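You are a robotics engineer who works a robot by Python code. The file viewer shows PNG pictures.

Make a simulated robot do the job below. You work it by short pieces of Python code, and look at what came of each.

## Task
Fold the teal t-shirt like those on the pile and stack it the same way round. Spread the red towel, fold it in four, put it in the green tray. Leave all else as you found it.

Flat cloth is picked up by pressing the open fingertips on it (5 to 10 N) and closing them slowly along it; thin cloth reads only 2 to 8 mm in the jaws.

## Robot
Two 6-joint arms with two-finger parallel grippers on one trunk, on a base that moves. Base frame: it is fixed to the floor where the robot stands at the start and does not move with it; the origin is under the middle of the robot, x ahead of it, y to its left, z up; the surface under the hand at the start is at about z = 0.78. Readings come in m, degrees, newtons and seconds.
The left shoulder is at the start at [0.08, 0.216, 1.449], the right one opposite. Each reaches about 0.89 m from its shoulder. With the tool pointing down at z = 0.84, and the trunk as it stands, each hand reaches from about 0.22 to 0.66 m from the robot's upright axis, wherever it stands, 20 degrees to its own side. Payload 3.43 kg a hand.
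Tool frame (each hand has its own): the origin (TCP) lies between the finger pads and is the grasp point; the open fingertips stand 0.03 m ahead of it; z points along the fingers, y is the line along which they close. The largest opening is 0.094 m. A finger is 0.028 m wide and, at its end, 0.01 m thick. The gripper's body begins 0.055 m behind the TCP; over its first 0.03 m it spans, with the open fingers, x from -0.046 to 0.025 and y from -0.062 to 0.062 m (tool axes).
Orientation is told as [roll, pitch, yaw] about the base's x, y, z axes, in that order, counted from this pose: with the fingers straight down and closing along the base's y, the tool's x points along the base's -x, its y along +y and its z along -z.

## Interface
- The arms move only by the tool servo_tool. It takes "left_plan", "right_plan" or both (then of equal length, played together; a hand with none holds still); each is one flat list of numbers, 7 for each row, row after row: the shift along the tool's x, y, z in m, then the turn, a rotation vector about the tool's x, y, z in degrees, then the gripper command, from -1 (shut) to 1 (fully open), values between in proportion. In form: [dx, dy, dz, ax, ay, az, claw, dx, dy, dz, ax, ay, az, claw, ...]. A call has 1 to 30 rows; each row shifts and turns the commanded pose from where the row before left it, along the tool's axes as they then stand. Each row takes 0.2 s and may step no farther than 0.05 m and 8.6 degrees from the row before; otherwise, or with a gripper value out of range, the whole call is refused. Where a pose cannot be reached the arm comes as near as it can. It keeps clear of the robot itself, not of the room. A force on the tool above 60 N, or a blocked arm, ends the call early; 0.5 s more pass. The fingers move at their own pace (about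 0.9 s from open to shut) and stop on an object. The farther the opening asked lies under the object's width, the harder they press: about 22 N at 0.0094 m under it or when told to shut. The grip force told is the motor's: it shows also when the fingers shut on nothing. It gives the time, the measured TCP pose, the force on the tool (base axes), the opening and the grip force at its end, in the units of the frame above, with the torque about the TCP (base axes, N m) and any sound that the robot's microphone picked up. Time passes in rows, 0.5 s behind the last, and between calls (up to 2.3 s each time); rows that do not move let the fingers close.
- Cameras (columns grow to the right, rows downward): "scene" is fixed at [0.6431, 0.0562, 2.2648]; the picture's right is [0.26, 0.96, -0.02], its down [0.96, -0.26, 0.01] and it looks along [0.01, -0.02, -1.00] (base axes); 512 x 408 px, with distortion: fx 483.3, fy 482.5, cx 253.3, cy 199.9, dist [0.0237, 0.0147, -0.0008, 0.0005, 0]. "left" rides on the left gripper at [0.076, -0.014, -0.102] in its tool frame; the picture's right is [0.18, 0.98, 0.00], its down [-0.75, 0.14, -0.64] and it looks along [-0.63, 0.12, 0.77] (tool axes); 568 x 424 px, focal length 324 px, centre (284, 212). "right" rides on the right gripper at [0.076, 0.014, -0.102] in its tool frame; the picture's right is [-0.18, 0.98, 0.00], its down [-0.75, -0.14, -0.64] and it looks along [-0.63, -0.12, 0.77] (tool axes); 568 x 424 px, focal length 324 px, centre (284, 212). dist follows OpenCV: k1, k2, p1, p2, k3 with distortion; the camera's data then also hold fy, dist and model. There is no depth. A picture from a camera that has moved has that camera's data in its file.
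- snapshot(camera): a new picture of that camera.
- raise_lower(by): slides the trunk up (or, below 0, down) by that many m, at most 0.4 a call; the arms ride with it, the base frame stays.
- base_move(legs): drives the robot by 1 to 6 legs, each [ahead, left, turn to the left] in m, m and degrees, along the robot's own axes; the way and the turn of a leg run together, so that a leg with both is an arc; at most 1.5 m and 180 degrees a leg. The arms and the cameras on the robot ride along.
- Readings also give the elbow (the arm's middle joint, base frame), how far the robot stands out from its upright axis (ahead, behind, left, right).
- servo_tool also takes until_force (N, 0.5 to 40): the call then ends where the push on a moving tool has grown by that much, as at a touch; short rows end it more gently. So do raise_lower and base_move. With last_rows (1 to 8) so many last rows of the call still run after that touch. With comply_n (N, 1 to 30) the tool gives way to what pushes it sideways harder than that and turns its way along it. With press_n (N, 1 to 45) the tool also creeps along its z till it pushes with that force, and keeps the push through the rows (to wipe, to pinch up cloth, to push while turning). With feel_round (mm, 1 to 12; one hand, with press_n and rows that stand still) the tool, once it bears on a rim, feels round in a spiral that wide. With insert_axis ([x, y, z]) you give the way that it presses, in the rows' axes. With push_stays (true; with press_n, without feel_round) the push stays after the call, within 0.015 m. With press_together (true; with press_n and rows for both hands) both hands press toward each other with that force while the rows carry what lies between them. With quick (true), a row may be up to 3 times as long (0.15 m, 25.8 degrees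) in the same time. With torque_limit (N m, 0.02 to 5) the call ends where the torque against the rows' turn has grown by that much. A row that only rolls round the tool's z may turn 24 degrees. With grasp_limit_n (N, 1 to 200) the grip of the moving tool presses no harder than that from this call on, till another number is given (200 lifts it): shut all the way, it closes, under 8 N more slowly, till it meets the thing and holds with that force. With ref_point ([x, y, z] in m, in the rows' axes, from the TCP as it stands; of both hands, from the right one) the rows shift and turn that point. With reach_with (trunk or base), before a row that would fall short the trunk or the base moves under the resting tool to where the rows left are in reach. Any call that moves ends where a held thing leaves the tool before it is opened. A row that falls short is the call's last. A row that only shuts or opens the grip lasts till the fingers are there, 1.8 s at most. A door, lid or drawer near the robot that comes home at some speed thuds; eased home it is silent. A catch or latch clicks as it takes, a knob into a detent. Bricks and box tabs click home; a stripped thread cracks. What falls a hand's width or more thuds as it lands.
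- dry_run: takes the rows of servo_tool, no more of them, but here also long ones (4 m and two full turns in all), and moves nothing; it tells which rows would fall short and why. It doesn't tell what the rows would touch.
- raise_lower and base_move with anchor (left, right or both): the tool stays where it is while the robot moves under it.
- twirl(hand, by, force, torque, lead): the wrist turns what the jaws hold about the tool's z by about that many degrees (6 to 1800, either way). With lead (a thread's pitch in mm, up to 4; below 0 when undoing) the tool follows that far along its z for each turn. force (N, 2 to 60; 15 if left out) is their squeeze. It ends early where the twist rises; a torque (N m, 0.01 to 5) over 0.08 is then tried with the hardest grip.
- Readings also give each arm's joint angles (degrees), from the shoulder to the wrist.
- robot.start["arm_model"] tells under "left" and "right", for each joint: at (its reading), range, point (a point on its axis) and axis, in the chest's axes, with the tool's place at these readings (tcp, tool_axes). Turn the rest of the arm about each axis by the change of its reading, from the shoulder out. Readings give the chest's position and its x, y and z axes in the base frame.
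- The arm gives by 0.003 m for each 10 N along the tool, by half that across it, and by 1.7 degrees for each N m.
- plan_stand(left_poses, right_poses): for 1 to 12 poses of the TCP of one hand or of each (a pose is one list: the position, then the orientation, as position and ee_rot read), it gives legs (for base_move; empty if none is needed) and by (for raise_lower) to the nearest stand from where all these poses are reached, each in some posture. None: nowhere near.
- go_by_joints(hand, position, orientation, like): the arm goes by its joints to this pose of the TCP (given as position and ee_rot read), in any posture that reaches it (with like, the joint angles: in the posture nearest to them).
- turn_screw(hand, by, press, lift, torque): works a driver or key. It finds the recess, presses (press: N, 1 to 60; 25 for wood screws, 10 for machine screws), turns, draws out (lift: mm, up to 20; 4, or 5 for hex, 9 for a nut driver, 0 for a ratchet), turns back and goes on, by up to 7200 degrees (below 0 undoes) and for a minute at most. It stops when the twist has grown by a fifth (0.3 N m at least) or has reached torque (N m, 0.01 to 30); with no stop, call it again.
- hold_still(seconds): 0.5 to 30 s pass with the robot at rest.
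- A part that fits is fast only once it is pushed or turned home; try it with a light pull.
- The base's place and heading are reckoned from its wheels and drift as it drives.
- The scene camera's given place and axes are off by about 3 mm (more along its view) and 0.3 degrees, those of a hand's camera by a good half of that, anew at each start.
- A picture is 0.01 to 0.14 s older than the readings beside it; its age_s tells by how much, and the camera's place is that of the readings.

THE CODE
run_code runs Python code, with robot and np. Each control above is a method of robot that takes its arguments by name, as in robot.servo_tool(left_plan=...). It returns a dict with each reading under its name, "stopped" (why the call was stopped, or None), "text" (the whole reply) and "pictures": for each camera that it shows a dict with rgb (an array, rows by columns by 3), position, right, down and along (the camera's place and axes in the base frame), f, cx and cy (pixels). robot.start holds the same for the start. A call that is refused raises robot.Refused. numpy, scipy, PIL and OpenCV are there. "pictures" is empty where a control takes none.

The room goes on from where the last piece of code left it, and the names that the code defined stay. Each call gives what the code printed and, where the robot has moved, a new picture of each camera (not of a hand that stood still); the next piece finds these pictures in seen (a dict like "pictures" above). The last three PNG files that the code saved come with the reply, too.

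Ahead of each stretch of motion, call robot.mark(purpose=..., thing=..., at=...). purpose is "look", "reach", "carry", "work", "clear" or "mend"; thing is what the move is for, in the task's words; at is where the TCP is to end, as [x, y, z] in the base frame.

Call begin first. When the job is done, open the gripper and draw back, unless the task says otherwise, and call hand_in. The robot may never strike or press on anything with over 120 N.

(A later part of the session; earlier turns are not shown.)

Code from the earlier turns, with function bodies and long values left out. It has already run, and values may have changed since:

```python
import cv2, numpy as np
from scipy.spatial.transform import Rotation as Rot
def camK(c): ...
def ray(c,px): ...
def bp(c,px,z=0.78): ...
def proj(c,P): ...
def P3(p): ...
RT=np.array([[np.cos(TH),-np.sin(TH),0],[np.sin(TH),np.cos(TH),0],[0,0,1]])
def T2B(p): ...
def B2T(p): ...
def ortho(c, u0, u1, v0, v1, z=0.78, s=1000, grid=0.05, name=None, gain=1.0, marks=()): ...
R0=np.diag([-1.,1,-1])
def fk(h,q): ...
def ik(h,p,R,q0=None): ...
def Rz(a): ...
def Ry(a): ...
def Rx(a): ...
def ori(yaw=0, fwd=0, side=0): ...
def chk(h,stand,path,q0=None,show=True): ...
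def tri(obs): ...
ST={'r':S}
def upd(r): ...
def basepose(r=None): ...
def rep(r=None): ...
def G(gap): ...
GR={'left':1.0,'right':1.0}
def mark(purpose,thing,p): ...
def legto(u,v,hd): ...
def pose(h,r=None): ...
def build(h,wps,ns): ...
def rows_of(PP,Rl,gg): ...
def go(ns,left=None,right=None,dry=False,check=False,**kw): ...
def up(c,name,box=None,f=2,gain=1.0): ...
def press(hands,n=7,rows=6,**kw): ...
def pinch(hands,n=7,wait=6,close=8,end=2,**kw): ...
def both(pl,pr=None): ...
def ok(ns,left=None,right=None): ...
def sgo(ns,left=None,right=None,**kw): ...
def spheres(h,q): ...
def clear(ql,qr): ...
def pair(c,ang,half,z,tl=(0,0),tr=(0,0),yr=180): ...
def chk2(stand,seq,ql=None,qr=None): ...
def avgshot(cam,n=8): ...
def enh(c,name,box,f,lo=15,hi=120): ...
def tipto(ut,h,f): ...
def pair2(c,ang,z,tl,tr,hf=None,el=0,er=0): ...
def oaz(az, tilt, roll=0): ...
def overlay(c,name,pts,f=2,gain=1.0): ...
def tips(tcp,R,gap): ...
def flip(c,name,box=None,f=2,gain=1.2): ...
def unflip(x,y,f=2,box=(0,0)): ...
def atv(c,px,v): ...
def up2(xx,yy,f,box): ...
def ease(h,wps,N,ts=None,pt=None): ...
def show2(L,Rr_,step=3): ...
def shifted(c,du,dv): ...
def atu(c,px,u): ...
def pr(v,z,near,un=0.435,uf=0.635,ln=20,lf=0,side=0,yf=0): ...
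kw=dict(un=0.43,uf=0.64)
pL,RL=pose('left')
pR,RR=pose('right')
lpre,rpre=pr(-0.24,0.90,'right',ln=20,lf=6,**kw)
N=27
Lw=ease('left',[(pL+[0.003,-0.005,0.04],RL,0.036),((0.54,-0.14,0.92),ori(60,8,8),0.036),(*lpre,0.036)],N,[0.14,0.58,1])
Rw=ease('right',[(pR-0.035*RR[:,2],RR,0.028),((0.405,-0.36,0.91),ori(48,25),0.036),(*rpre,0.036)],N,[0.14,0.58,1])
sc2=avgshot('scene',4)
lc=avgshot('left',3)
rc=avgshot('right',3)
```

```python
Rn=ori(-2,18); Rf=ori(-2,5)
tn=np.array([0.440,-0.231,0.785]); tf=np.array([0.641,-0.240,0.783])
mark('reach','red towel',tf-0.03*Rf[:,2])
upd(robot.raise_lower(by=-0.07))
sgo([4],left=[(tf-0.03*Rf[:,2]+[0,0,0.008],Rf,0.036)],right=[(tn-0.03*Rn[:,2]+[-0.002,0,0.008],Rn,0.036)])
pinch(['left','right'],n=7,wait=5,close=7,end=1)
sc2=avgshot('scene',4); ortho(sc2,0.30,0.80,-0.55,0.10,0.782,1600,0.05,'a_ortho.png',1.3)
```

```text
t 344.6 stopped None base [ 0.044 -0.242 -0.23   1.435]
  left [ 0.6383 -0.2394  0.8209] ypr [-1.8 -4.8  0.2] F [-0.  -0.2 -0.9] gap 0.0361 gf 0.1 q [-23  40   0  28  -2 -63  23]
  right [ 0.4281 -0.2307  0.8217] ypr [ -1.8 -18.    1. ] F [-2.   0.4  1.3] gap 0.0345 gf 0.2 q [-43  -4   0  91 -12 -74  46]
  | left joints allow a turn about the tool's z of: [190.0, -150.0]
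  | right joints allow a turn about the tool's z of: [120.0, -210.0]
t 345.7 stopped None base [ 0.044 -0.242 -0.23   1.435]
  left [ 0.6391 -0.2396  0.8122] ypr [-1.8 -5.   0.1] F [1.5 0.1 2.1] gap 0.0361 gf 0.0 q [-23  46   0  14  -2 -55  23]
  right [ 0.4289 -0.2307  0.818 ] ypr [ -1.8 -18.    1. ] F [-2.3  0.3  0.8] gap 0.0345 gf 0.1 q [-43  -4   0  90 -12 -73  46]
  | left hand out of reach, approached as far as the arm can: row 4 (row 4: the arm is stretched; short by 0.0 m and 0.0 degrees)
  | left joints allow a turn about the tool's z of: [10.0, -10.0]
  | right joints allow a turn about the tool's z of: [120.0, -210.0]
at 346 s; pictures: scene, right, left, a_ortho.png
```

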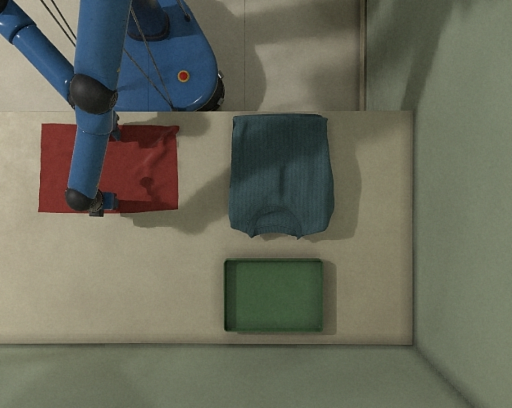

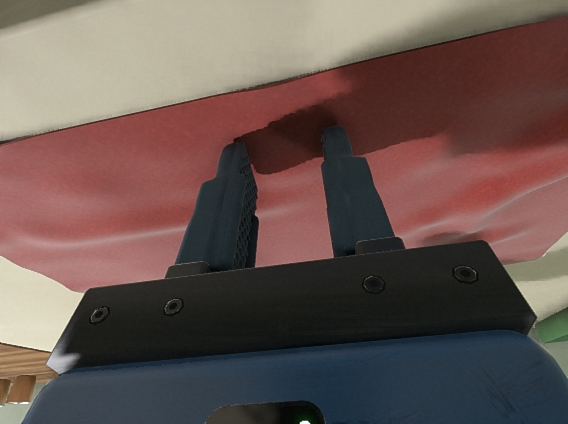

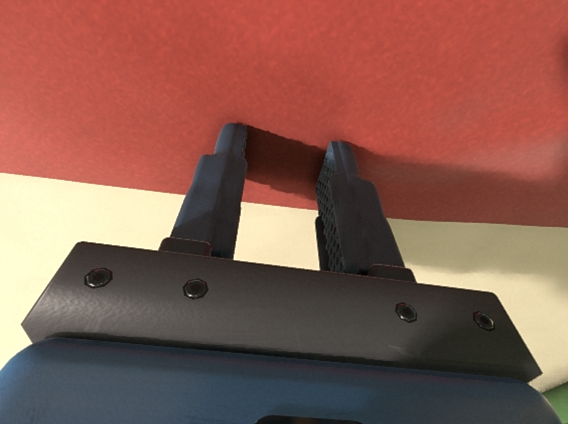

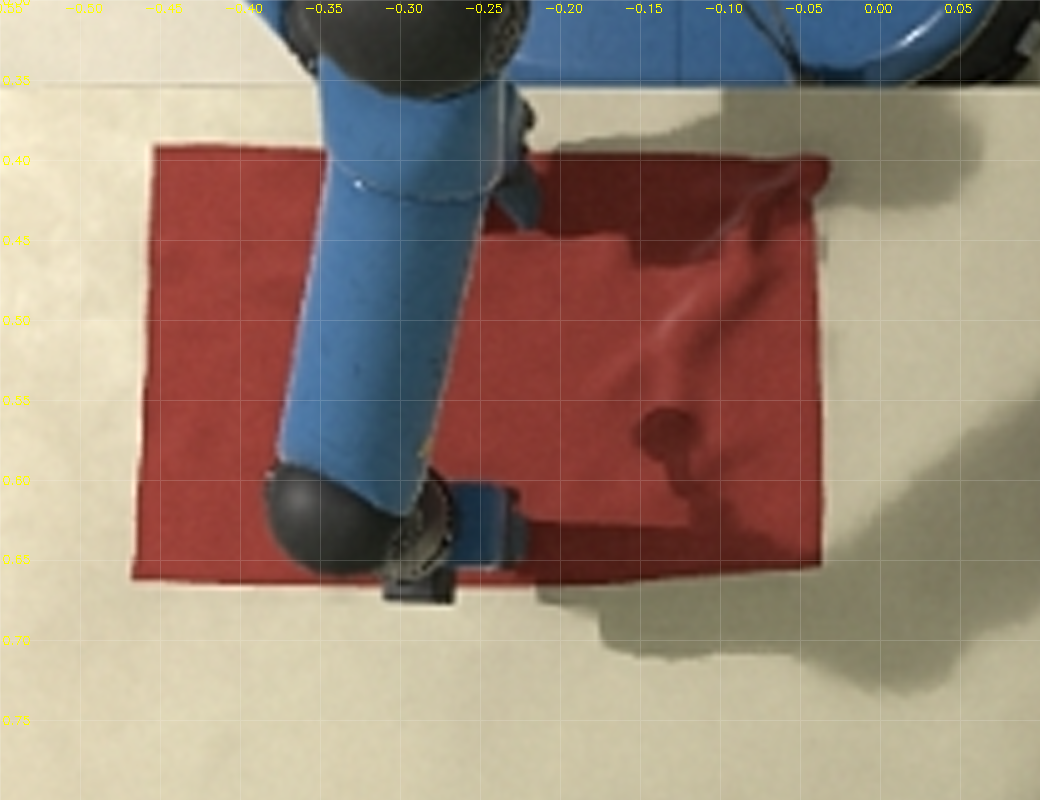

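```python
GR['left']=GR['right']=G(0.036)
upd(robot.raise_lower(by=-0.02,anchor='both')); rep()
pinch(['left','right'],n=7,wait=4,close=7,end=1)
sc2=avgshot('scene',4); ortho(sc2,0.30,0.80,-0.55,0.10,0.782,1600,0.05,'a_ortho.png',1.3)
```

```text
t 347.5 stopped None base [ 0.044 -0.242 -0.23   1.435]
  left [ 0.6392 -0.2397  0.8122] ypr [-1.8 -5.   0.1] F [0.6 0.2 3.2] gap 0.0361 gf 0.1 q [-23  46   0  14  -2 -55  23]
  right [ 0.4289 -0.2307  0.8179] ypr [ -1.8 -18.    1. ] F [-2.3  0.3  0.9] gap 0.0345 gf 0.0 q [-43  -4   0  90 -12 -73  46]
  | left hand out of reach, approached as far as the arm can: row 1
t 348.2 stopped None base [ 0.044 -0.242 -0.23   1.435]
  left [ 0.6392 -0.2396  0.8122] ypr [-1.8 -4.9  0.1] F [ 1.6 -0.4  2.7] gap 0.0361 gf 0.0 q [-23  46   0  14  -2 -55  23]
  right [ 0.4296 -0.2309  0.8155] ypr [ -1.8 -18.    0.9] F [-1.5  0.3  1.6] gap 0.0345 gf 0.1 q [-43  -3   0  89 -12 -72  46]
  | left hand out of reach, approached as far as the arm can: row 2 (row 2: the arm is stretched; short by 0.0 m and 0.0 degrees)
  | left joints allow a turn about the tool's z of: [20.0, -20.0]
  | right joints allow a turn about the tool's z of: [120.0, -210.0]
at 348 s; pictures: scene, a_ortho.png
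```

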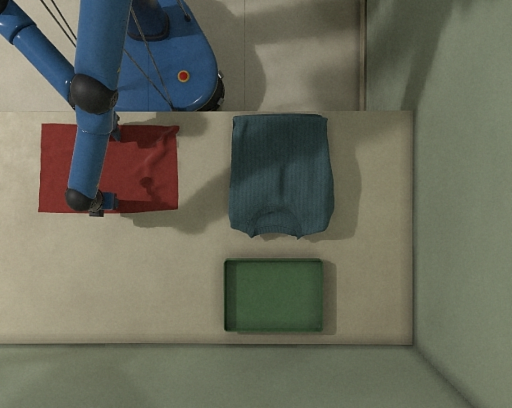

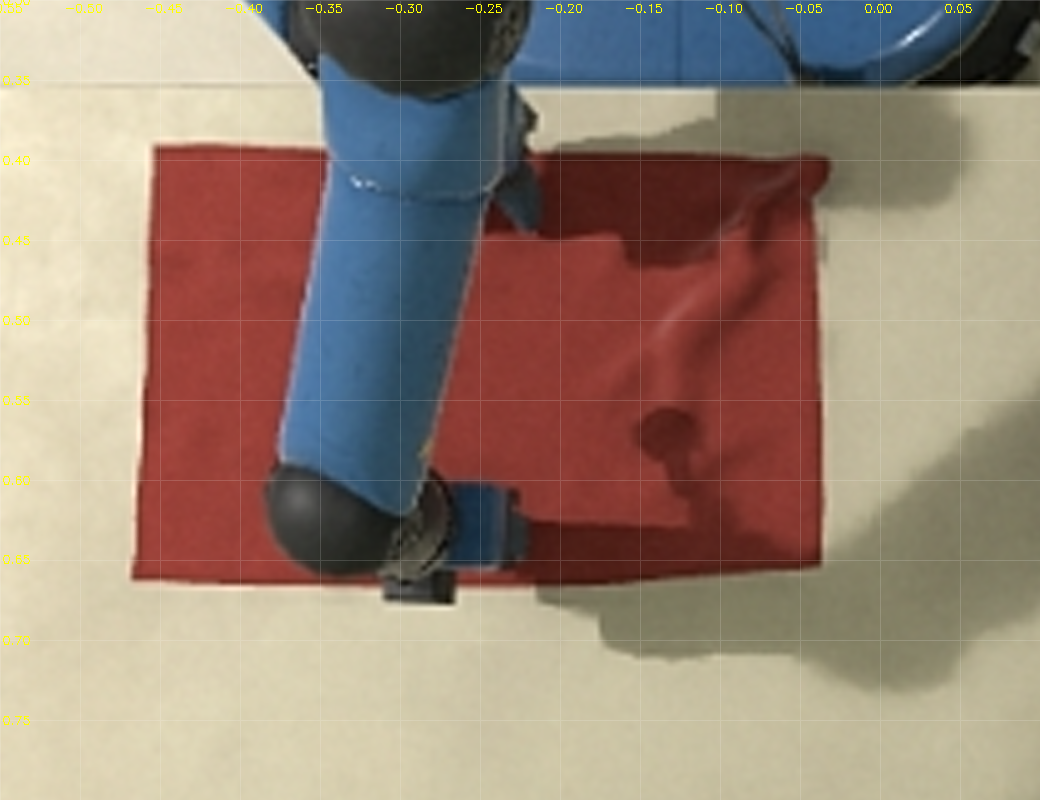

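```python
GR['left']=GR['right']=G(0.036)
mark('mend','red towel',tf-0.03*Rf[:,2])
sgo([2],left=[(tf-0.03*Rf[:,2]+[0,0,0.024],Rf,0.036)],right=[(tn-0.03*Rn[:,2]+[-0.002,0,0.024],Rn,0.036)])
mark('reach','red towel',tf-0.03*Rf[:,2])
upd(robot.raise_lower(by=-0.018)); rep()
if ST['r']['left_joint angles'][3]>25:
    pinch(['left','right'],n=7,wait=5,close=7,end=1)
sc2=avgshot('scene',4); ortho(sc2,0.30,0.80,-0.55,0.10,0.782,1600,0.05,'a_ortho.png',1.3)
```

```text
t 349.7 stopped None base [ 0.044 -0.242 -0.23   1.435]
  left [ 0.6379 -0.2405  0.8351] ypr [-2.3 -4.9  0.2] F [ 0.6  0.3 -0.6] gap 0.0361 gf 0.0 q [-23  37   0  36  -2 -69  22]
  right [ 0.4294 -0.2305  0.8375] ypr [ -2.2 -18.1   0.5] F [-1.7  0.5  0.1] gap 0.0345 gf 0.1 q [-43  -4   0  94 -13 -77  46]
  | left joints allow a turn about the tool's z of: [190.0, -150.0]
  | right joints allow a turn about the tool's z of: [120.0, -210.0]
t 350.7 stopped None base [ 0.044 -0.242 -0.23   1.416]
  left [ 0.6377 -0.2404  0.8167] ypr [-2.3 -4.9  0.2] F [-0.6 -0.3 -1.9] gap 0.0361 gf 0.0 q [-23  37   0  36  -2 -69  22]
  right [ 0.4294 -0.2306  0.8189] ypr [ -2.2 -18.    0.5] F [-0.9 -0.   2.8] gap 0.0345 gf 0.0 q [-43  -4   0  94 -13 -77  46]
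t 354.9 stopped None base [ 0.044 -0.242 -0.23   1.416]
  left [ 0.6397 -0.2419  0.8122] ypr [-2.4 -5.1  0.4] F [-1.1 -0.7  7. ] gap 0.0023 gf 22.1 q [-24  39   0  31  -2 -66  22]
  right [ 0.4313 -0.2304  0.8146] ypr [ -2.1 -18.1   0.5] F [ 0.6 -0.7  8.5] gap 0.0022 gf 21.8 q [-43  -3   0  92 -13 -76  46]
  | left joints allow a turn about the tool's z of: [190.0, -150.0]
  | right joints allow a turn about the tool's z of: [120.0, -210.0]
at 355 s; pictures: scene, right, left, a_ortho.png
```

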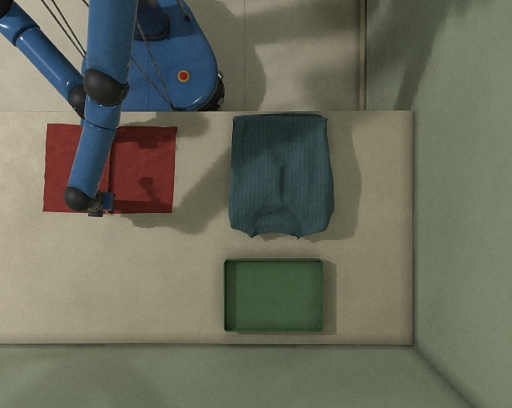

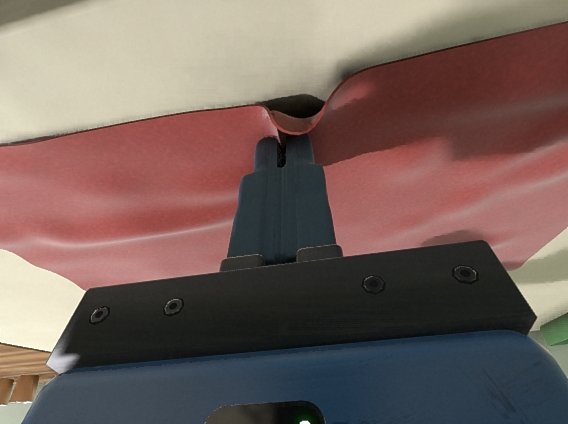

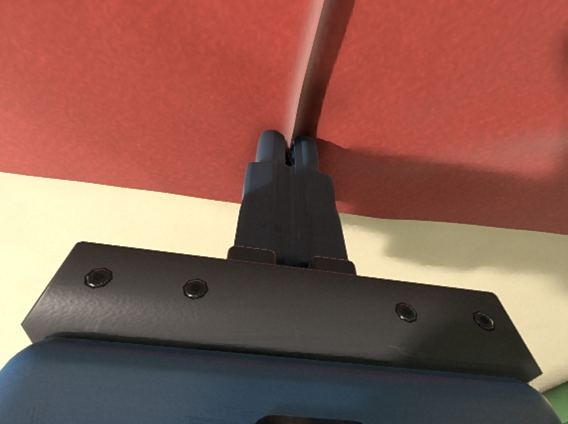

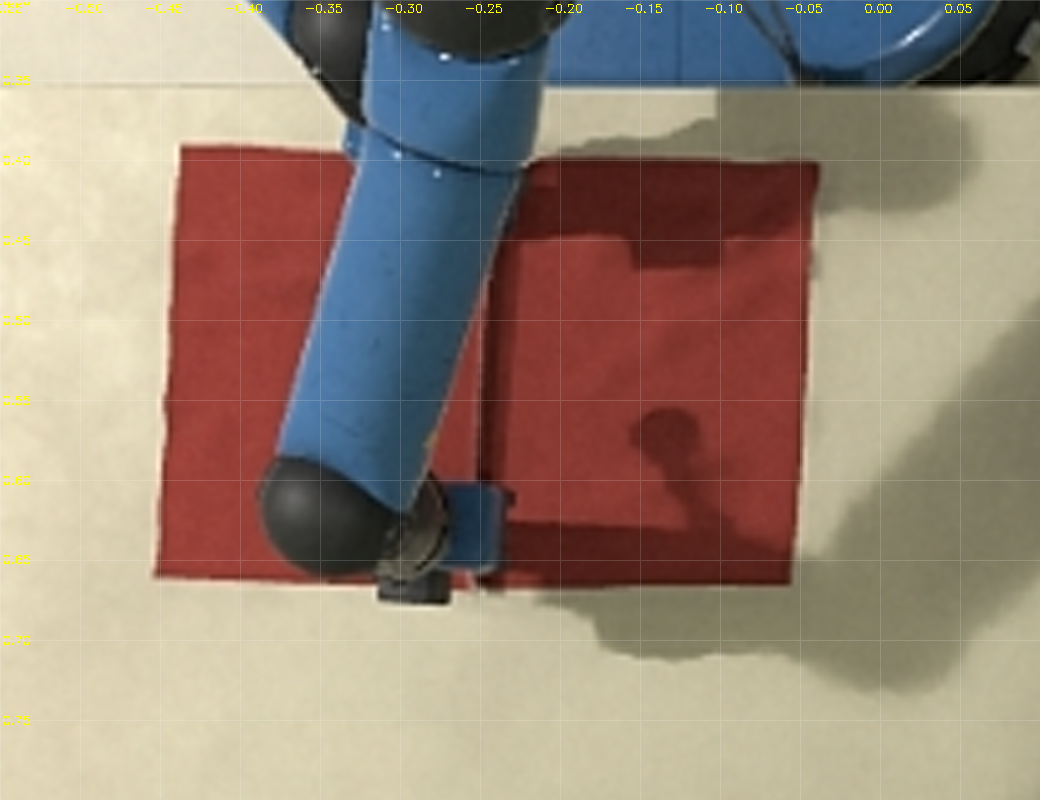

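```python
pt=np.array([0,0,0.028])
pL,RL=pose('left'); pR,RR=pose('right'); a=pL+RL@pt; b=pR+RR@pt; print(a,b,np.linalg.norm(a-b))
uf,un=a[0],b[0]-0.001
N=14; ts=[0.25,0.65,1]
Lw=ease('left',[((uf,-0.255,0.845),ori(-2,5)),((uf,-0.315,0.935),ori(-1,6)),((uf,-0.385,1.005),ori(0,9))],N,ts,pt)
Rw=ease('right',[((un,-0.246,0.846),ori(-2,21)),((un,-0.311,0.936),ori(-1,24)),((un,-0.385,1.006),ori(0,26))],N,ts,pt)
show2(Lw,Rw)
mark('work','red towel',Lw[-1][0])
sgo([1]*N,left=Lw,right=Rw)
```

```text
[ 0.64219572 -0.2418413   0.78431153] [ 0.44001281 -0.23043917  0.78798657] 0.20253751714514237
0 [ 0.64  -0.243  0.82 ] [-23  37  36  -2 -69  22]  [ 0.431 -0.231  0.822] [-43  -3  94 -13 -77  47]  clr 0.050
3 [ 0.64  -0.251  0.859] [-24  34  49  -2 -79  23]  [ 0.429 -0.241  0.859] [-43  -6 102 -14 -81  45]  clr 0.036
6 [ 0.639 -0.289  0.93 ] [-28  35  60  -3 -90  26]  [ 0.428 -0.283  0.929] [-38 -10 118 -14 -90  37]  clr 0.038
9 [ 0.639 -0.344  0.995] [-33  41  62  -4 -96  32]  [ 0.427 -0.342  0.994] [-28 -13 133 -11 -97  25]  clr 0.042
12 [ 0.638 -0.378  1.027] [-36  45  60  -5 -98  35]  [ 0.427 -0.378  1.026] [ -21  -14  139   -9 -101   17]  clr 0.045
13 [ 0.638 -0.385  1.033] [-36  45  60  -5 -98  36]  [ 0.427 -0.385  1.031] [ -19  -14  140   -8 -102   15]  clr 0.046
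t 358.4 stopped None base [ 0.044 -0.242 -0.23   1.416]
  left [ 0.6374 -0.3836  1.0285] ypr [-0.  -8.7  0.2] F [-0.3 -0.7 -2.2] gap 0.0023 gf 22.4 q [-37  46   0  59  -5 -97  36]
  right [ 0.4278 -0.3863  1.0278] ypr [ -0.4 -25.7   0.1] F [-0.7  1.6  1.8] gap 0.0021 gf 22.5 q [ -18  -14    0  140   -8 -101   15]
  | left joints allow a turn about the tool's z of: [200.0, -130.0]
  | right joints allow a turn about the tool's z of: [150.0, -180.0]
at 358 s; pictures: scene, right, left
```

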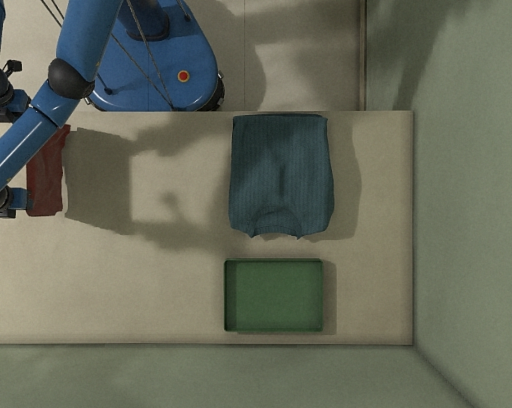

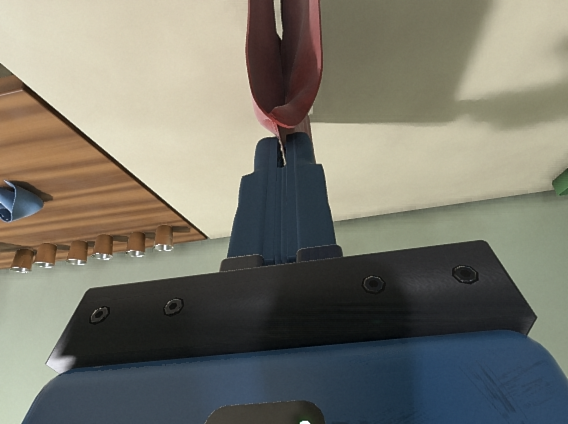

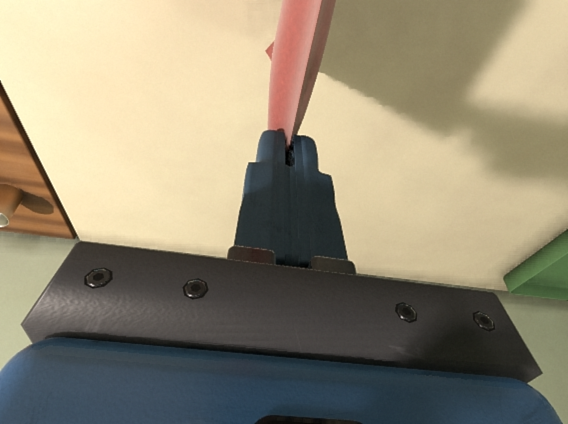

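```python
sc2=avgshot('scene',4); up(sc2,'a_scene.png',(0,105,140,240),7,1.5)
print(proj(sc2,T2B(np.array([[0.40,-0.394,0.80],[0.665,-0.394,0.80],[0.40,-0.394,0.78]]))))
```

```text
[[ 58.39267799 125.39357189]
 [ 59.19487334 212.61331645]
 [ 61.14502185 126.31113509]]
at 360 s; pictures: a_scene.png
```

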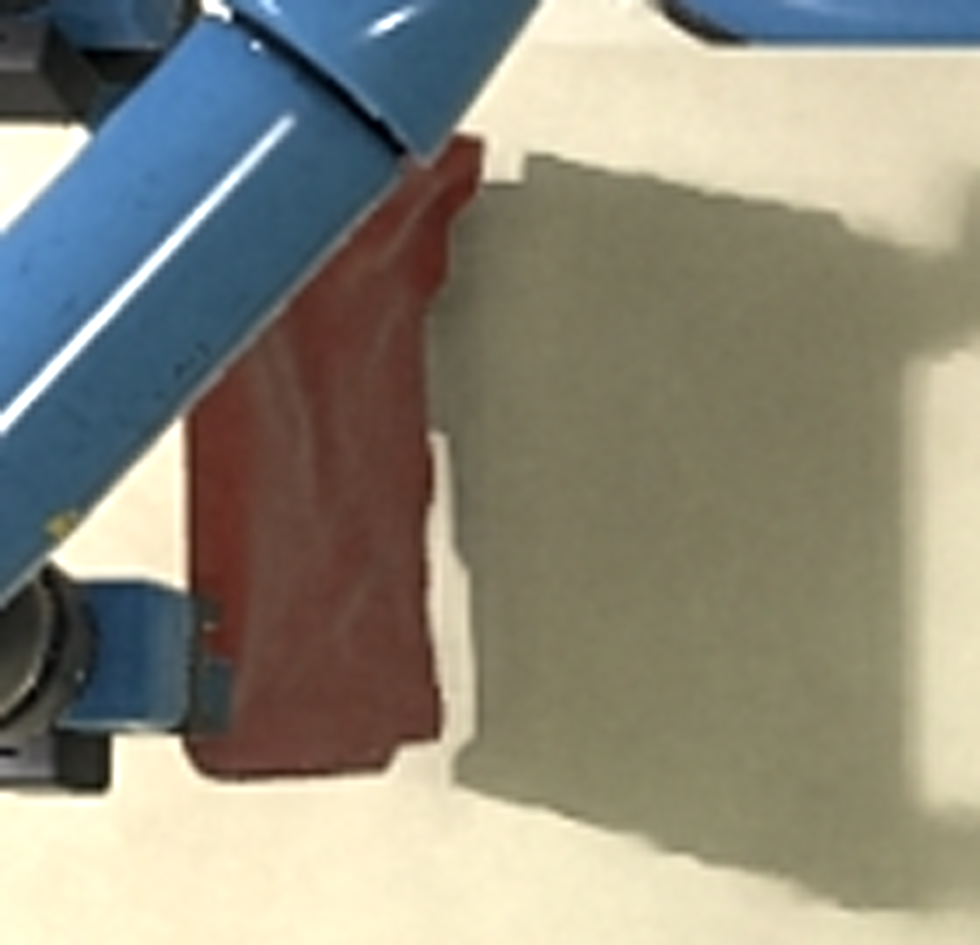

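```python
N=20
path=[(-0.35,0.985),(-0.31,0.962),(-0.23,0.892),(-0.165,0.826),(-0.138,0.794)]
ts=[0.125,0.27,0.59,0.87,1]
Lw=ease('left',[((uf,v,z),Rx(s)@ori(0,f)) for (v,z),s,f in zip(path,(0,2,6,11,14),(8,7,6,5,5))],N,ts,pt)
Rw=ease('right',[((un,v,z+0.003),Rx(s)@ori(0,f)) for (v,z),s,f in zip(path,(0,2,6,11,14),(26,25,23,20,18))],N,ts,pt)
show2(Lw,Rw)
mark('work','red towel',Lw[-1][0])
sgo([1]*N,left=Lw,right=Rw)
sc2=avgshot('scene',4); ortho(sc2,0.33,0.73,-0.45,-0.0,0.785,2200,0.05,'a_ortho.png',1.3)
```

```text
0 [ 0.638 -0.378  1.026] [-36  45  60  -5 -98  35]  [ 0.428 -0.38   1.026] [ -20  -14  139   -9 -101   17]  clr 0.046
3 [ 0.638 -0.354  1.015] [-34  42  63  -5 -98  33]  [ 0.427 -0.354  1.015] [ -26  -13  137  -11 -100   22]  clr 0.039
6 [ 0.639 -0.31   0.989] [-31  38  66  -5 -99  30]  [ 0.427 -0.31   0.99 ] [-33 -12 131 -12 -97  30]  clr 0.031
9 [ 0.639 -0.254  0.941] [-26  33  65  -7 -95  25]  [ 0.428 -0.254  0.941] [-40  -9 119 -11 -89  39]  clr 0.032
12 [ 0.64  -0.201  0.888] [-22  31  59 -10 -88  22]  [ 0.429 -0.201  0.889] [-45  -5 106  -9 -80  46]  clr 0.021
15 [ 0.64  -0.166  0.848] [-20  31  52 -13 -82  21]  [ 0.43  -0.166  0.85 ] [-47  -1  95  -7 -72  50]  clr 0.025
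18 [ 0.64  -0.149  0.826] [-19  32  46 -15 -78  21]  [ 0.43  -0.148  0.828] [-48   1  89  -5 -68  51]  clr 0.033
19 [ 0.64  -0.145  0.821] [-18  32  44 -15 -76  22]  [ 0.43  -0.144  0.823] [-48   1  88  -4 -67  51]  clr 0.035
t 364.1 stopped None base [ 0.044 -0.242 -0.23   1.416]
  left [ 0.6387 -0.1452  0.8211] ypr [-0.8 -5.3 13.9] F [-0.6 -0.1  2. ] gap 0.0023 gf 22.3 q [-19  32   0  45 -15 -77  22]
  right [ 0.4295 -0.144   0.8243] ypr [ -4.5 -17.7  14.8] F [-0.1 -0.9  4.3] gap 0.0021 gf 22.3 q [-48   1   0  89  -5 -67  50]
  | left joints allow a turn about the tool's z of: [190.0, -150.0]
  | right joints allow a turn about the tool's z of: [120.0, -220.0]
at 364 s; pictures: scene, right, left, a_ortho.png
```

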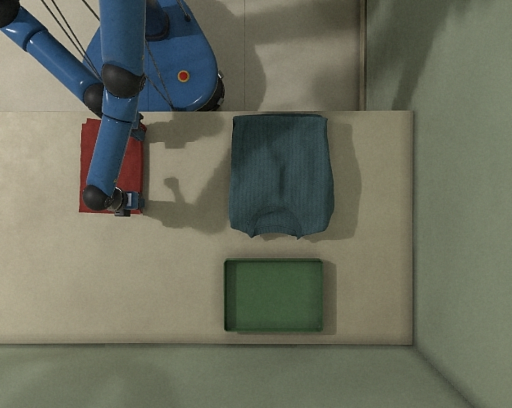

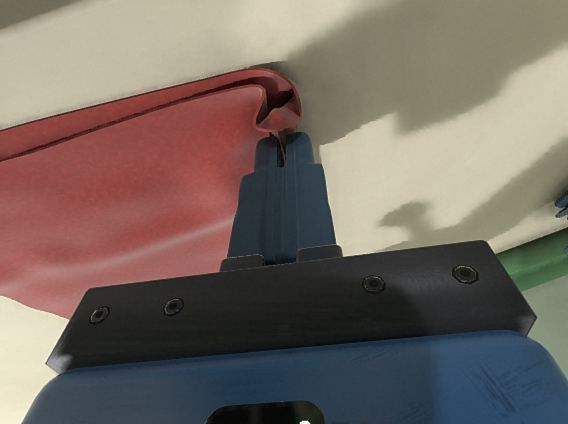

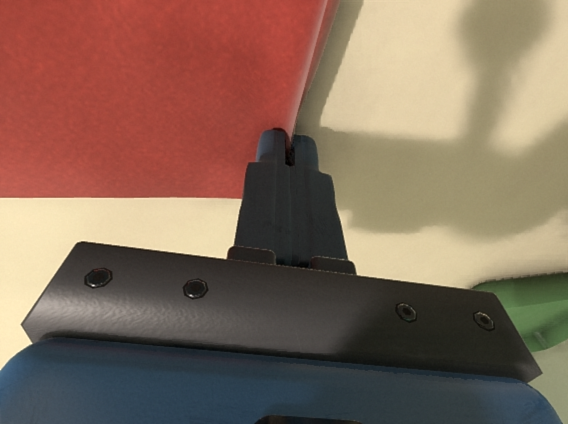

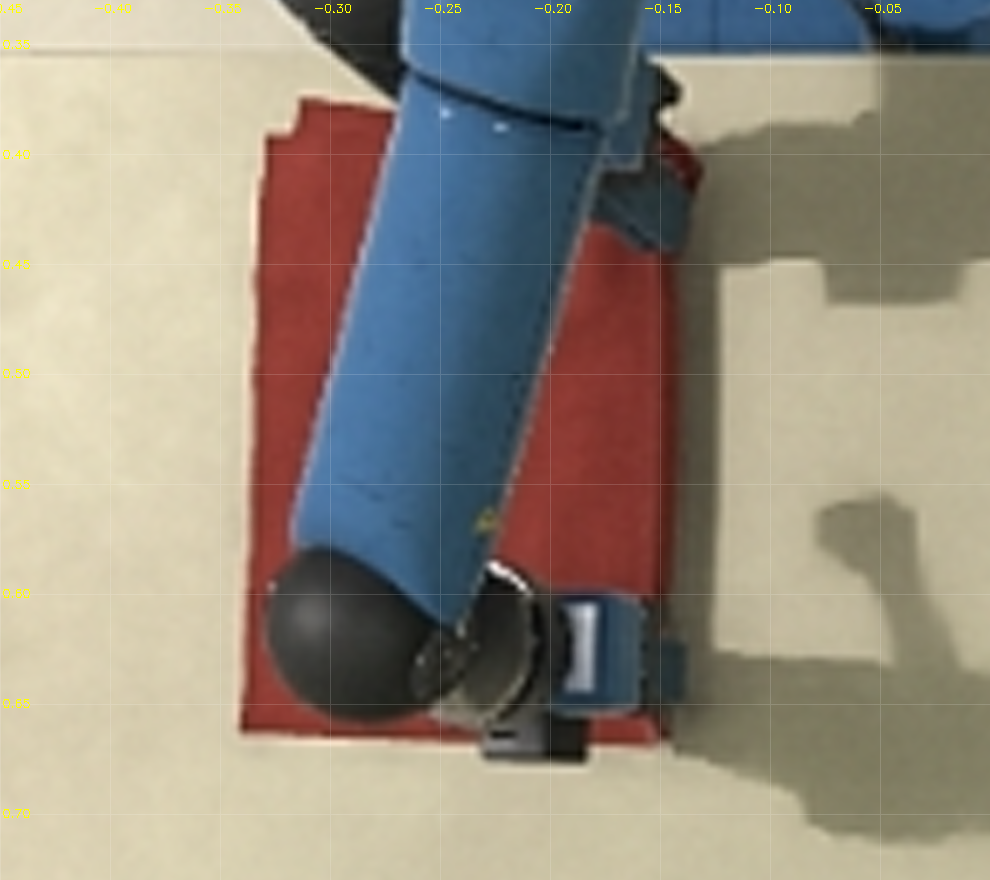

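```python
pL,RL=pose('left'); pR,RR=pose('right')
mark('clear','red towel',pL+[0,0.014,0.04])
sgo([4,3],left=[(pL+[0,0.013,0.001],RL,0.04),(pL+[0,0.012,0.045],RL,0.04)],right=[(pR+[0,0.013,0.001],RR,0.04),(pR+[-0.003,0.012,0.045],RR,0.04)])
sc2=avgshot('scene',4); ortho(sc2,0.33,0.73,-0.45,-0.0,0.785,2200,0.05,'a_ortho.png',1.3)
print(ST['r']['text'])
```

```text
right hand would fall short: row 7 (row 7: the arm would meet the other arm; short by 0.008 m and 0.0 degrees; the last pose is in reach with the trunk moved by 0.05 m; with reach_with the robot looks for a place from which the rows are in reach)
Traceback (most recent call last):
  File "code115", line 3, in <module>
    sgo([4,3],left=[(pL+[0,0.013,0.001],RL,0.04),(pL+[0,0.012,0.045],RL,0.04)],right=[(pR+[0,0.013,0.001],RR,0.04),(pR+[-0.003,0.012,0.045],RR,0.04)])
    ~~~^^^^^^^^^^^^^^^^^^^^^^^^^^^^^^^^^^^^^^^^^^^^^^^^^^^^^^^^^^^^^^^^^^^^^^^^^^^^^^^^^^^^^^^^^^^^^^^^^^^^^^^^^^^^^^^^^^^^^^^^^^^^^^^^^^^^^^^^^^^^^^^
  File "code21", line 14, in sgo
    if not ok(ns,left,right): raise RuntimeError('not run')
                              ^^^^^^^^^^^^^^^^^^^^^^^^^^^^^
RuntimeError: not run
at 364 s; pictures: scene
```

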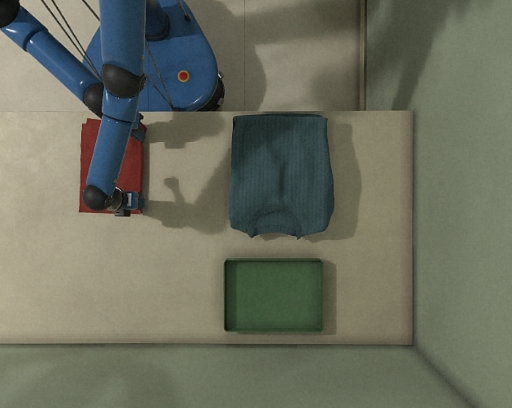

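```python
print(ST['r']['text'])
def sbs(u,vc,z,f,half=0.072,lean=8):
    Rl=ori(0,f)@R0.T@ori(-90,0,-lean); Rr=ori(0,f)@R0.T@ori(90,0,lean)
    return (np.array([u,vc+half,z])-0.028*Rl[:,2],Rl),(np.array([u,vc-half,z])-0.028*Rr[:,2],Rr)
ub,vb,hd,zc=basepose()
print('fold 2')
chk2((ub,vb,hd),[(zc,sbs(0.525,-0.225,0.785,0)),(zc,sbs(0.56,-0.225,0.94,10)),(zc,sbs(0.45,-0.225,0.80,0))],[-20,0,0,100,0,-80,-70],[-20,0,0,100,0,-80,-70])
for ub_ in (0.045,0.075):
  for z_ in (1.25,1.18,1.10):
    print(ub_,z_)
    chk2((ub_,0.26,0),[(z_,sbs(0.93,0.26,1.0,62)),(z_,sbs(0.975,0.26,0.925,60)),(z_,sbs(0.91,0.26,0.85,42)),(z_,sbs(0.85,0.26,0.80,27))],[-20,50,0,50,0,-80,-70],[-20,50,0,50,0,-80,-70])
def P6(p,R):
    return [*map(float,T2B(p)),*map(float,Rot.from_matrix(RT@R@R0.T).as_euler('xyz',degrees=True))]
a_=sbs(0.975,-0.24,0.925,55); b_=sbs(0.85,-0.24,0.80,25)
print(robot.plan_stand(left_poses=[P6(*a_[0]),P6(*b_[0])],right_poses=[P6(*a_[1]),P6(*b_[1])]))
```

```text
time: 364.1
left_position: [0.5784, -0.3073, 0.8211]
left_ee_rot: [13.9, -5.3, -16.0]
left_force: [-0.6, 0.1, 2.0]
left_wrist_torque: [0.05, 0.07, 0.18]
left_finger_gap: 0.0023
left_grip_force: 22.3
left_joint angles: [-18.7, 31.8, 0.0, 44.9, -15.3, -76.6, 22.4]
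left_elbow: [0.299, -0.18, 1.128]
right_position: [0.3768, -0.2514, 0.8243]
right_ee_rot: [14.8, -17.7, -19.7]
right_force: [-0.3, -0.8, 4.3]
right_wrist_torque: [-0.22, -0.06, 0.31]
right_finger_gap: 0.0021
right_grip_force: 22.3
right_joint angles: [-47.7, 0.6, 0.0, 88.6, -4.6, -66.7, 50.5]
right_elbow: [0.034, -0.449, 1.055]
left joints allow a turn about the tool's z of: [190.0, -150.0]
right joints allow a turn about the tool's z of: [120.0, -220.0]
trunk travel left (down, up): [-0.748, 0.092]
robot x, y, heading: [-0.0211, -0.2449, -15.4]
stands out: [0.64, 0.36, 0.37, 0.36]
chest position: [-0.02, -0.2415, 1.4165]
chest axes: [[0.9635, -0.2679, 0.0003], [0.2679, 0.9635, 0.0001], [-0.0004, 0.0, 1.0]]
fold 2
1.4165 [ 0.525 -0.149  0.813] [-13   9  78   8 -86 -77]  [ 0.525 -0.301  0.813] [-18  11  76   8 -85 -73]  clr 0.079
1.4165 [ 0.555 -0.149  0.967] [ -13   11  104    6 -103  -75]  [ 0.555 -0.301  0.967] [ -18   12  102    5 -102  -71]  clr 0.079
1.4165 [ 0.45  -0.149  0.828] [-16  -3  95   8 -90 -74]  [ 0.45  -0.301  0.828] [-22  -1  93   7 -90 -68]  clr 0.079
0.045 1.25
1.25 [0.906 0.336 1.013] [-10  49  59  -2 -46 -84]  [0.906 0.184 1.013] [-10  49  59  -2 -46 -84]  clr 0.079
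1.25 [0.951 0.336 0.939] [-10  66  12  -1 -17 -84] ERR [0.951 0.184 0.939] [-10  66  12  -1 -17 -84] ERR clr 0.082
1.25 [0.891 0.336 0.871] [-10  69   2   3 -29 -85]  [0.891 0.184 0.871] [-10  69   2   3 -29 -85]  clr 0.079
1.25 [0.837 0.336 0.825] [-10  68   2   5 -44 -85] ERR [0.837 0.184 0.825] [-10  68   2   5 -44 -85] ERR clr 0.078
0.045 1.18
1.18 [0.906 0.336 1.013] [-10  53  64  -2 -55 -84]  [0.906 0.184 1.013] [-10  53  64  -2 -55 -84]  clr 0.079
1.18 [0.951 0.336 0.939] [-10  63  32  -1 -35 -85]  [0.951 0.184 0.939] [-10  63  32  -1 -35 -85]  clr 0.079
1.18 [0.891 0.336 0.871] [-10  56  43   2 -56 -83]  [0.891 0.184 0.871] [-10  56  43   2 -56 -83]  clr 0.079
1.18 [0.837 0.336 0.825] [-10  53  47   3 -71 -82]  [0.837 0.184 0.825] [-10  53  47   4 -71 -82]  clr 0.079
0.045 1.1
1.1 [0.906 0.336 1.013] [-10  60  66  -1 -64 -84]  [0.906 0.184 1.013] [-10  60  66  -1 -64 -84]  clr 0.079
1.1 [0.951 0.336 0.939] [-10  66  41  -1 -46 -85]  [0.951 0.184 0.939] [-10  66  41  -1 -46 -85]  clr 0.079
1.1 [0.891 0.336 0.871] [-10  59  51   1 -68 -83]  [0.891 0.184 0.871] [-10  59  51   1 -68 -83]  clr 0.079
1.1 [0.837 0.336 0.825] [-10  56  55   3 -83 -81]  [0.837 0.184 0.825] [-10  56  55   3 -83 -81]  clr 0.079
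0.075 1.25
1.25 [0.906 0.336 1.013] [-11  44  70  -2 -52 -83]  [0.906 0.184 1.013] [-11  44  70  -2 -52 -83]  clr 0.079
1.25 [0.951 0.336 0.939] [-10  53  40  -2 -33 -84]  [0.951 0.184 0.939] [-10  53  40  -1 -33 -84]  clr 0.079
1.25 [0.891 0.336 0.871] [-10  47  47   1 -52 -83]  [0.891 0.184 0.871] [-10  47  47   1 -52 -83]  clr 0.079
1.25 [0.837 0.336 0.825] [-11  45  50   3 -66 -82]  [0.837 0.184 0.825] [-11  45  49   3 -66 -82]  clr 0.079
0.075 1.18
1.18 [0.906 0.336 1.013] [-11  48  75  -2 -61 -84]  [0.906 0.184 1.013] [-11  48  75  -2 -61 -84]  clr 0.079
1.18 [0.951 0.336 0.939] [-10  54  51  -1 -44 -84]  [0.951 0.184 0.939] [-10  54  51  -1 -44 -84]  clr 0.079
1.18 [0.891 0.336 0.871] [-10  48  58   1 -64 -83]  [0.891 0.184 0.871] [-10  48  58   1 -64 -83]  clr 0.079
1.18 [0.837 0.336 0.825] [-11  46  60   3 -78 -81]  [0.837 0.184 0.825] [-11  46  60   3 -78 -81]  clr 0.079
0.075 1.1
1.1 [0.906 0.336 1.013] [-11  56  76  -2 -69 -84]  [0.906 0.184 1.013] [-11  56  76  -2 -69 -84]  clr 0.079
1.1 [0.951 0.336 0.939] [-10  58  57  -1 -55 -84]  [0.951 0.184 0.939] [-10  58  57  -1 -55 -84]  clr 0.079
1.1 [0.891 0.336 0.871] [-10  53  64   1 -74 -82]  [0.891 0.184 0.871] [-10  53  64   1 -74 -82]  clr 0.079
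1.1 [0.837 0.336 0.825] [-11  50  67   3 -89 -81]  [0.837 0.184 0.825] [-11  50  67   3 -89 -81]  clr 0.079
{'stopped': None, 'text': 'legs: [[0.15, 0.0, 0.0]]\nby: -0.2', 'legs': [[0.15, 0.0, 0.0]], 'by': -0.2, 'pictures': {}}
at 364 s; pictures: scene
```

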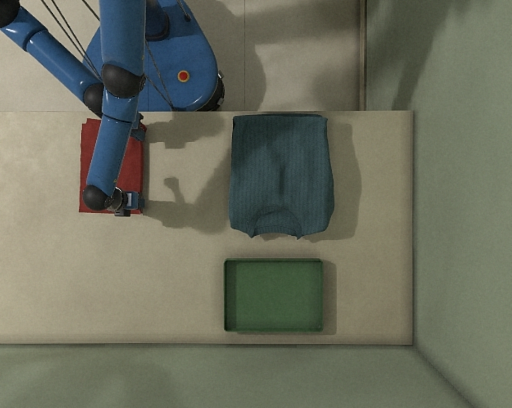

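```python
pL,RL=pose('left'); pR,RR=pose('right')
lpre,rpre=sbs(0.525,-0.222,0.86,0)
N=22
Lo=[(pL+[0,0.0033*i,0.0003*i],RL,0.01*i) for i in range(1,5)]
Ro=[(pR+[0,0.0033*i,0.0003*i],RR,0.01*i) for i in range(1,5)]
mark('clear','red towel',pL+[0,0.014,0.03])
sgo([1]*4,left=Lo,right=Ro)
pL,RL=pose('left'); pR,RR=pose('right')
Lw=ease('left',[(pL+[0.002,0,0.035],ori(-4,4,8),0.04),((0.61,-0.13,0.885),ori(-42,2,-2),0.04),(*lpre,0.04)],N,[0.16,0.56,1])
Rw=ease('right',[(pR+[0,-0.004,0.028],Rx(14)@ori(2,18),0.04),((0.46,-0.235,0.88),ori(44,10,11),0.04),(*rpre,0.04)],N,[0.16,0.56,1])
show2(Lw,Rw,2)
mark('reach','red towel',(0.525,-0.149,0.813))
sgo([1]*N,left=Lw,right=Rw)
sc2=avgshot('scene',4); ortho(sc2,0.33,0.73,-0.45,-0.0,0.785,2200,0.05,'a_ortho.png',1.3)
```

```text
t 365.4 stopped None base [ 0.044 -0.242 -0.23   1.416]
  left [ 0.6389 -0.1315  0.8212] ypr [-0.8 -5.2 13.8] F [ 1.3 -2.2  0.3] gap 0.0396 gf 0.0 q [-17  31   0  47 -15 -77  21]
  right [ 0.429  -0.1305  0.8237] ypr [ -4.2 -17.3  14.7] F [-0.6  0.2  0.9] gap 0.04 gf 0.2 q [-49   2   0  87  -5 -67  52]
  | left joints allow a turn about the tool's z of: [190.0, -150.0]
  | right joints allow a turn about the tool's z of: [120.0, -220.0]
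0 [ 0.639 -0.131  0.826] [-17  30  49 -14 -78  19]  [ 0.429 -0.131  0.828] [-49   3  87  -5 -67  52]  clr 0.026
2 [ 0.64  -0.131  0.838] [-16  29  52 -12 -81  16]  [ 0.429 -0.131  0.837] [-49   2  89  -5 -69  51]  clr 0.023
4 [ 0.641 -0.131  0.852] [-15  29  57 -10 -84  13]  [ 0.429 -0.133  0.848] [-49   2  91  -5 -71  50]  clr 0.021
6 [ 0.639 -0.131  0.864] [-14  27  61  -7 -86   4]  [ 0.431 -0.143  0.859] [-47   1  94  -3 -74  40]  clr 0.025
8 [ 0.631 -0.131  0.876] [-13  25  67  -4 -89 -10]  [ 0.439 -0.177  0.87 ] [-42   0  98   1 -79  20]  clr 0.049
10 [ 0.617 -0.13   0.884] [-12  23  73   0 -92 -24]  [ 0.454 -0.221  0.878] [-34  -1 101   4 -85  -3]  clr 0.082
12 [ 0.599 -0.131  0.886] [-11  20  77   3 -94 -39]  [ 0.469 -0.25   0.882] [-28   1 101   6 -89 -23]  clr 0.070
14 [ 0.578 -0.134  0.887] [-11  16  83   5 -96 -53]  [ 0.486 -0.27   0.885] [-24   3  98   8 -93 -41]  clr 0.062
16 [ 0.557 -0.139  0.887] [-12  13  87   6 -98 -63]  [ 0.502 -0.284  0.887] [-21   6  95   8 -96 -54]  clr 0.065
18 [ 0.541 -0.142  0.888] [-12  11  90   7 -99 -70]  [ 0.513 -0.292  0.888] [-19   9  93   8 -97 -63]  clr 0.070
20 [ 0.53  -0.145  0.888] [-12   9  92   8 -99 -74]  [ 0.522 -0.296  0.888] [-19  10  91   8 -98 -68]  clr 0.076
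21 [ 0.525 -0.146  0.888] [ -13    9   93    8 -100  -76]  [ 0.525 -0.298  0.888] [-18  11  90   8 -98 -71]  clr 0.079
t 370.2 stopped None base [ 0.044 -0.242 -0.23   1.416]
  left [ 0.5257 -0.1459  0.8872] ypr [-90.   -8.   -0.1] F [ 0.8 -0.7 -2.8] gap 0.0396 gf 0.1 q [ -13    9    0   92    8 -100  -75]
  right [ 0.5248 -0.2981  0.8885] ypr [90.1 -8.  -0.1] F [-0.4  1.1  2.7] gap 0.04 gf 0.1 q [-18  10   0  91   8 -98 -71]
  | left joints allow a turn about the tool's z of: [90.0, -240.0]
  | right joints allow a turn about the tool's z of: [240.0, -100.0]
at 370 s; pictures: scene, right, left, a_ortho.png
```

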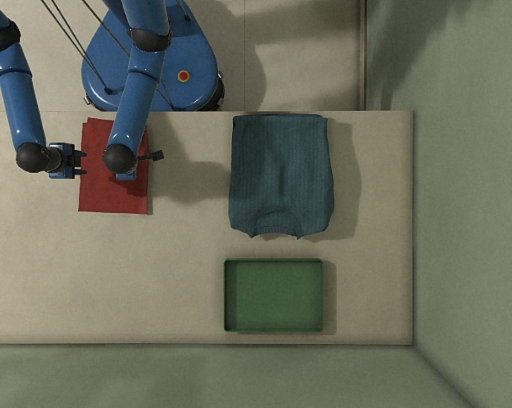

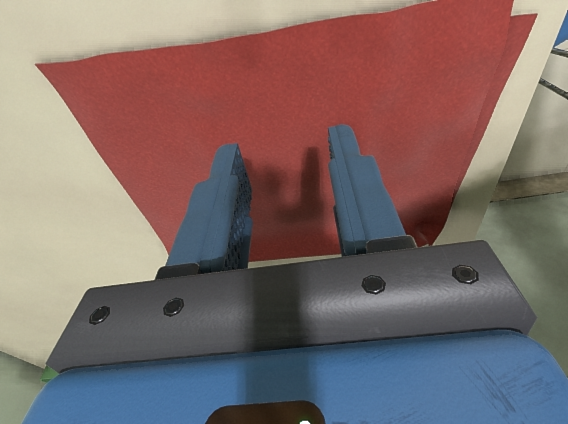

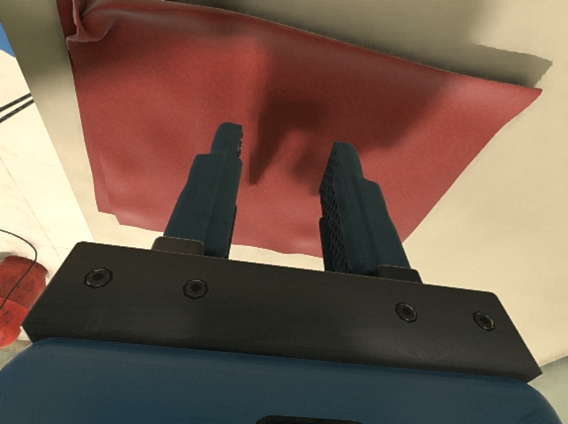

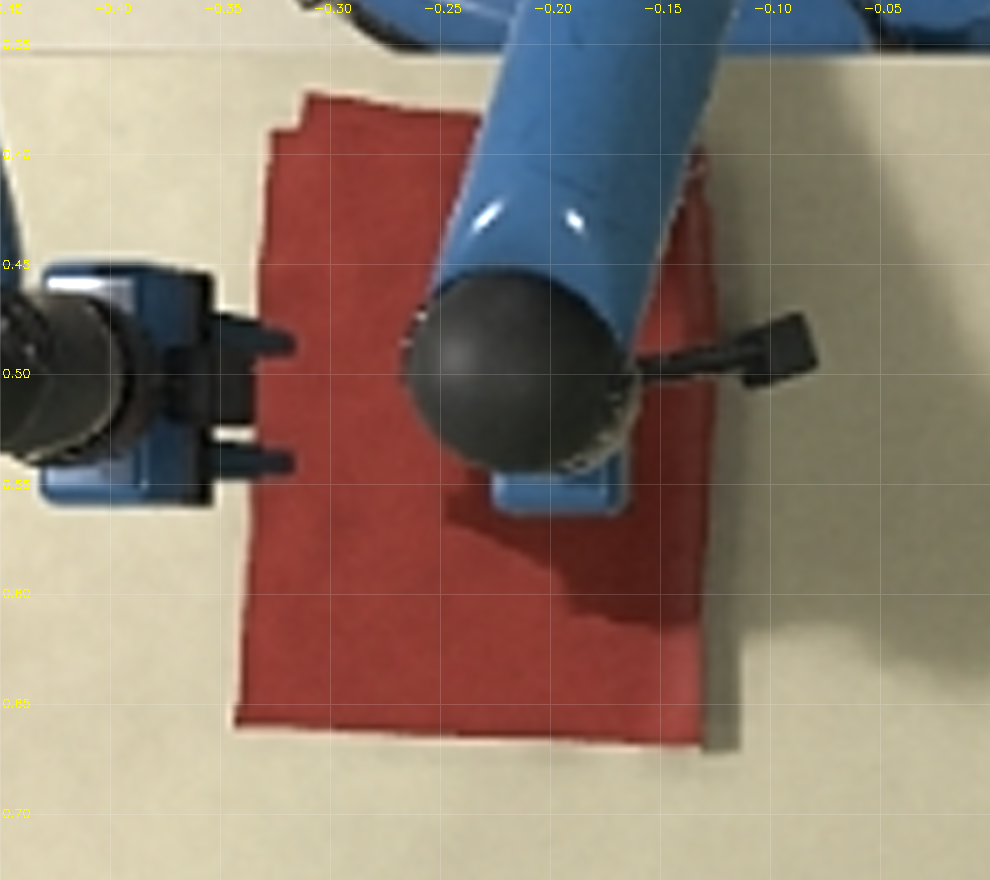

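```python
lc=avgshot('left',3); rc=avgshot('right',3)
ortho(rc,0.35,0.72,-0.38,-0.08,0.784,2600,0.05,'a_r.png',1.1)
ortho(lc,0.35,0.72,-0.38,-0.08,0.786,2600,0.05,'a_l.png',1.2)
up(lc,'a_left.png',(40,0,200,110),6,1.4)
```

```text
at 370 s; pictures: a_r.png, a_l.png, a_left.png
```

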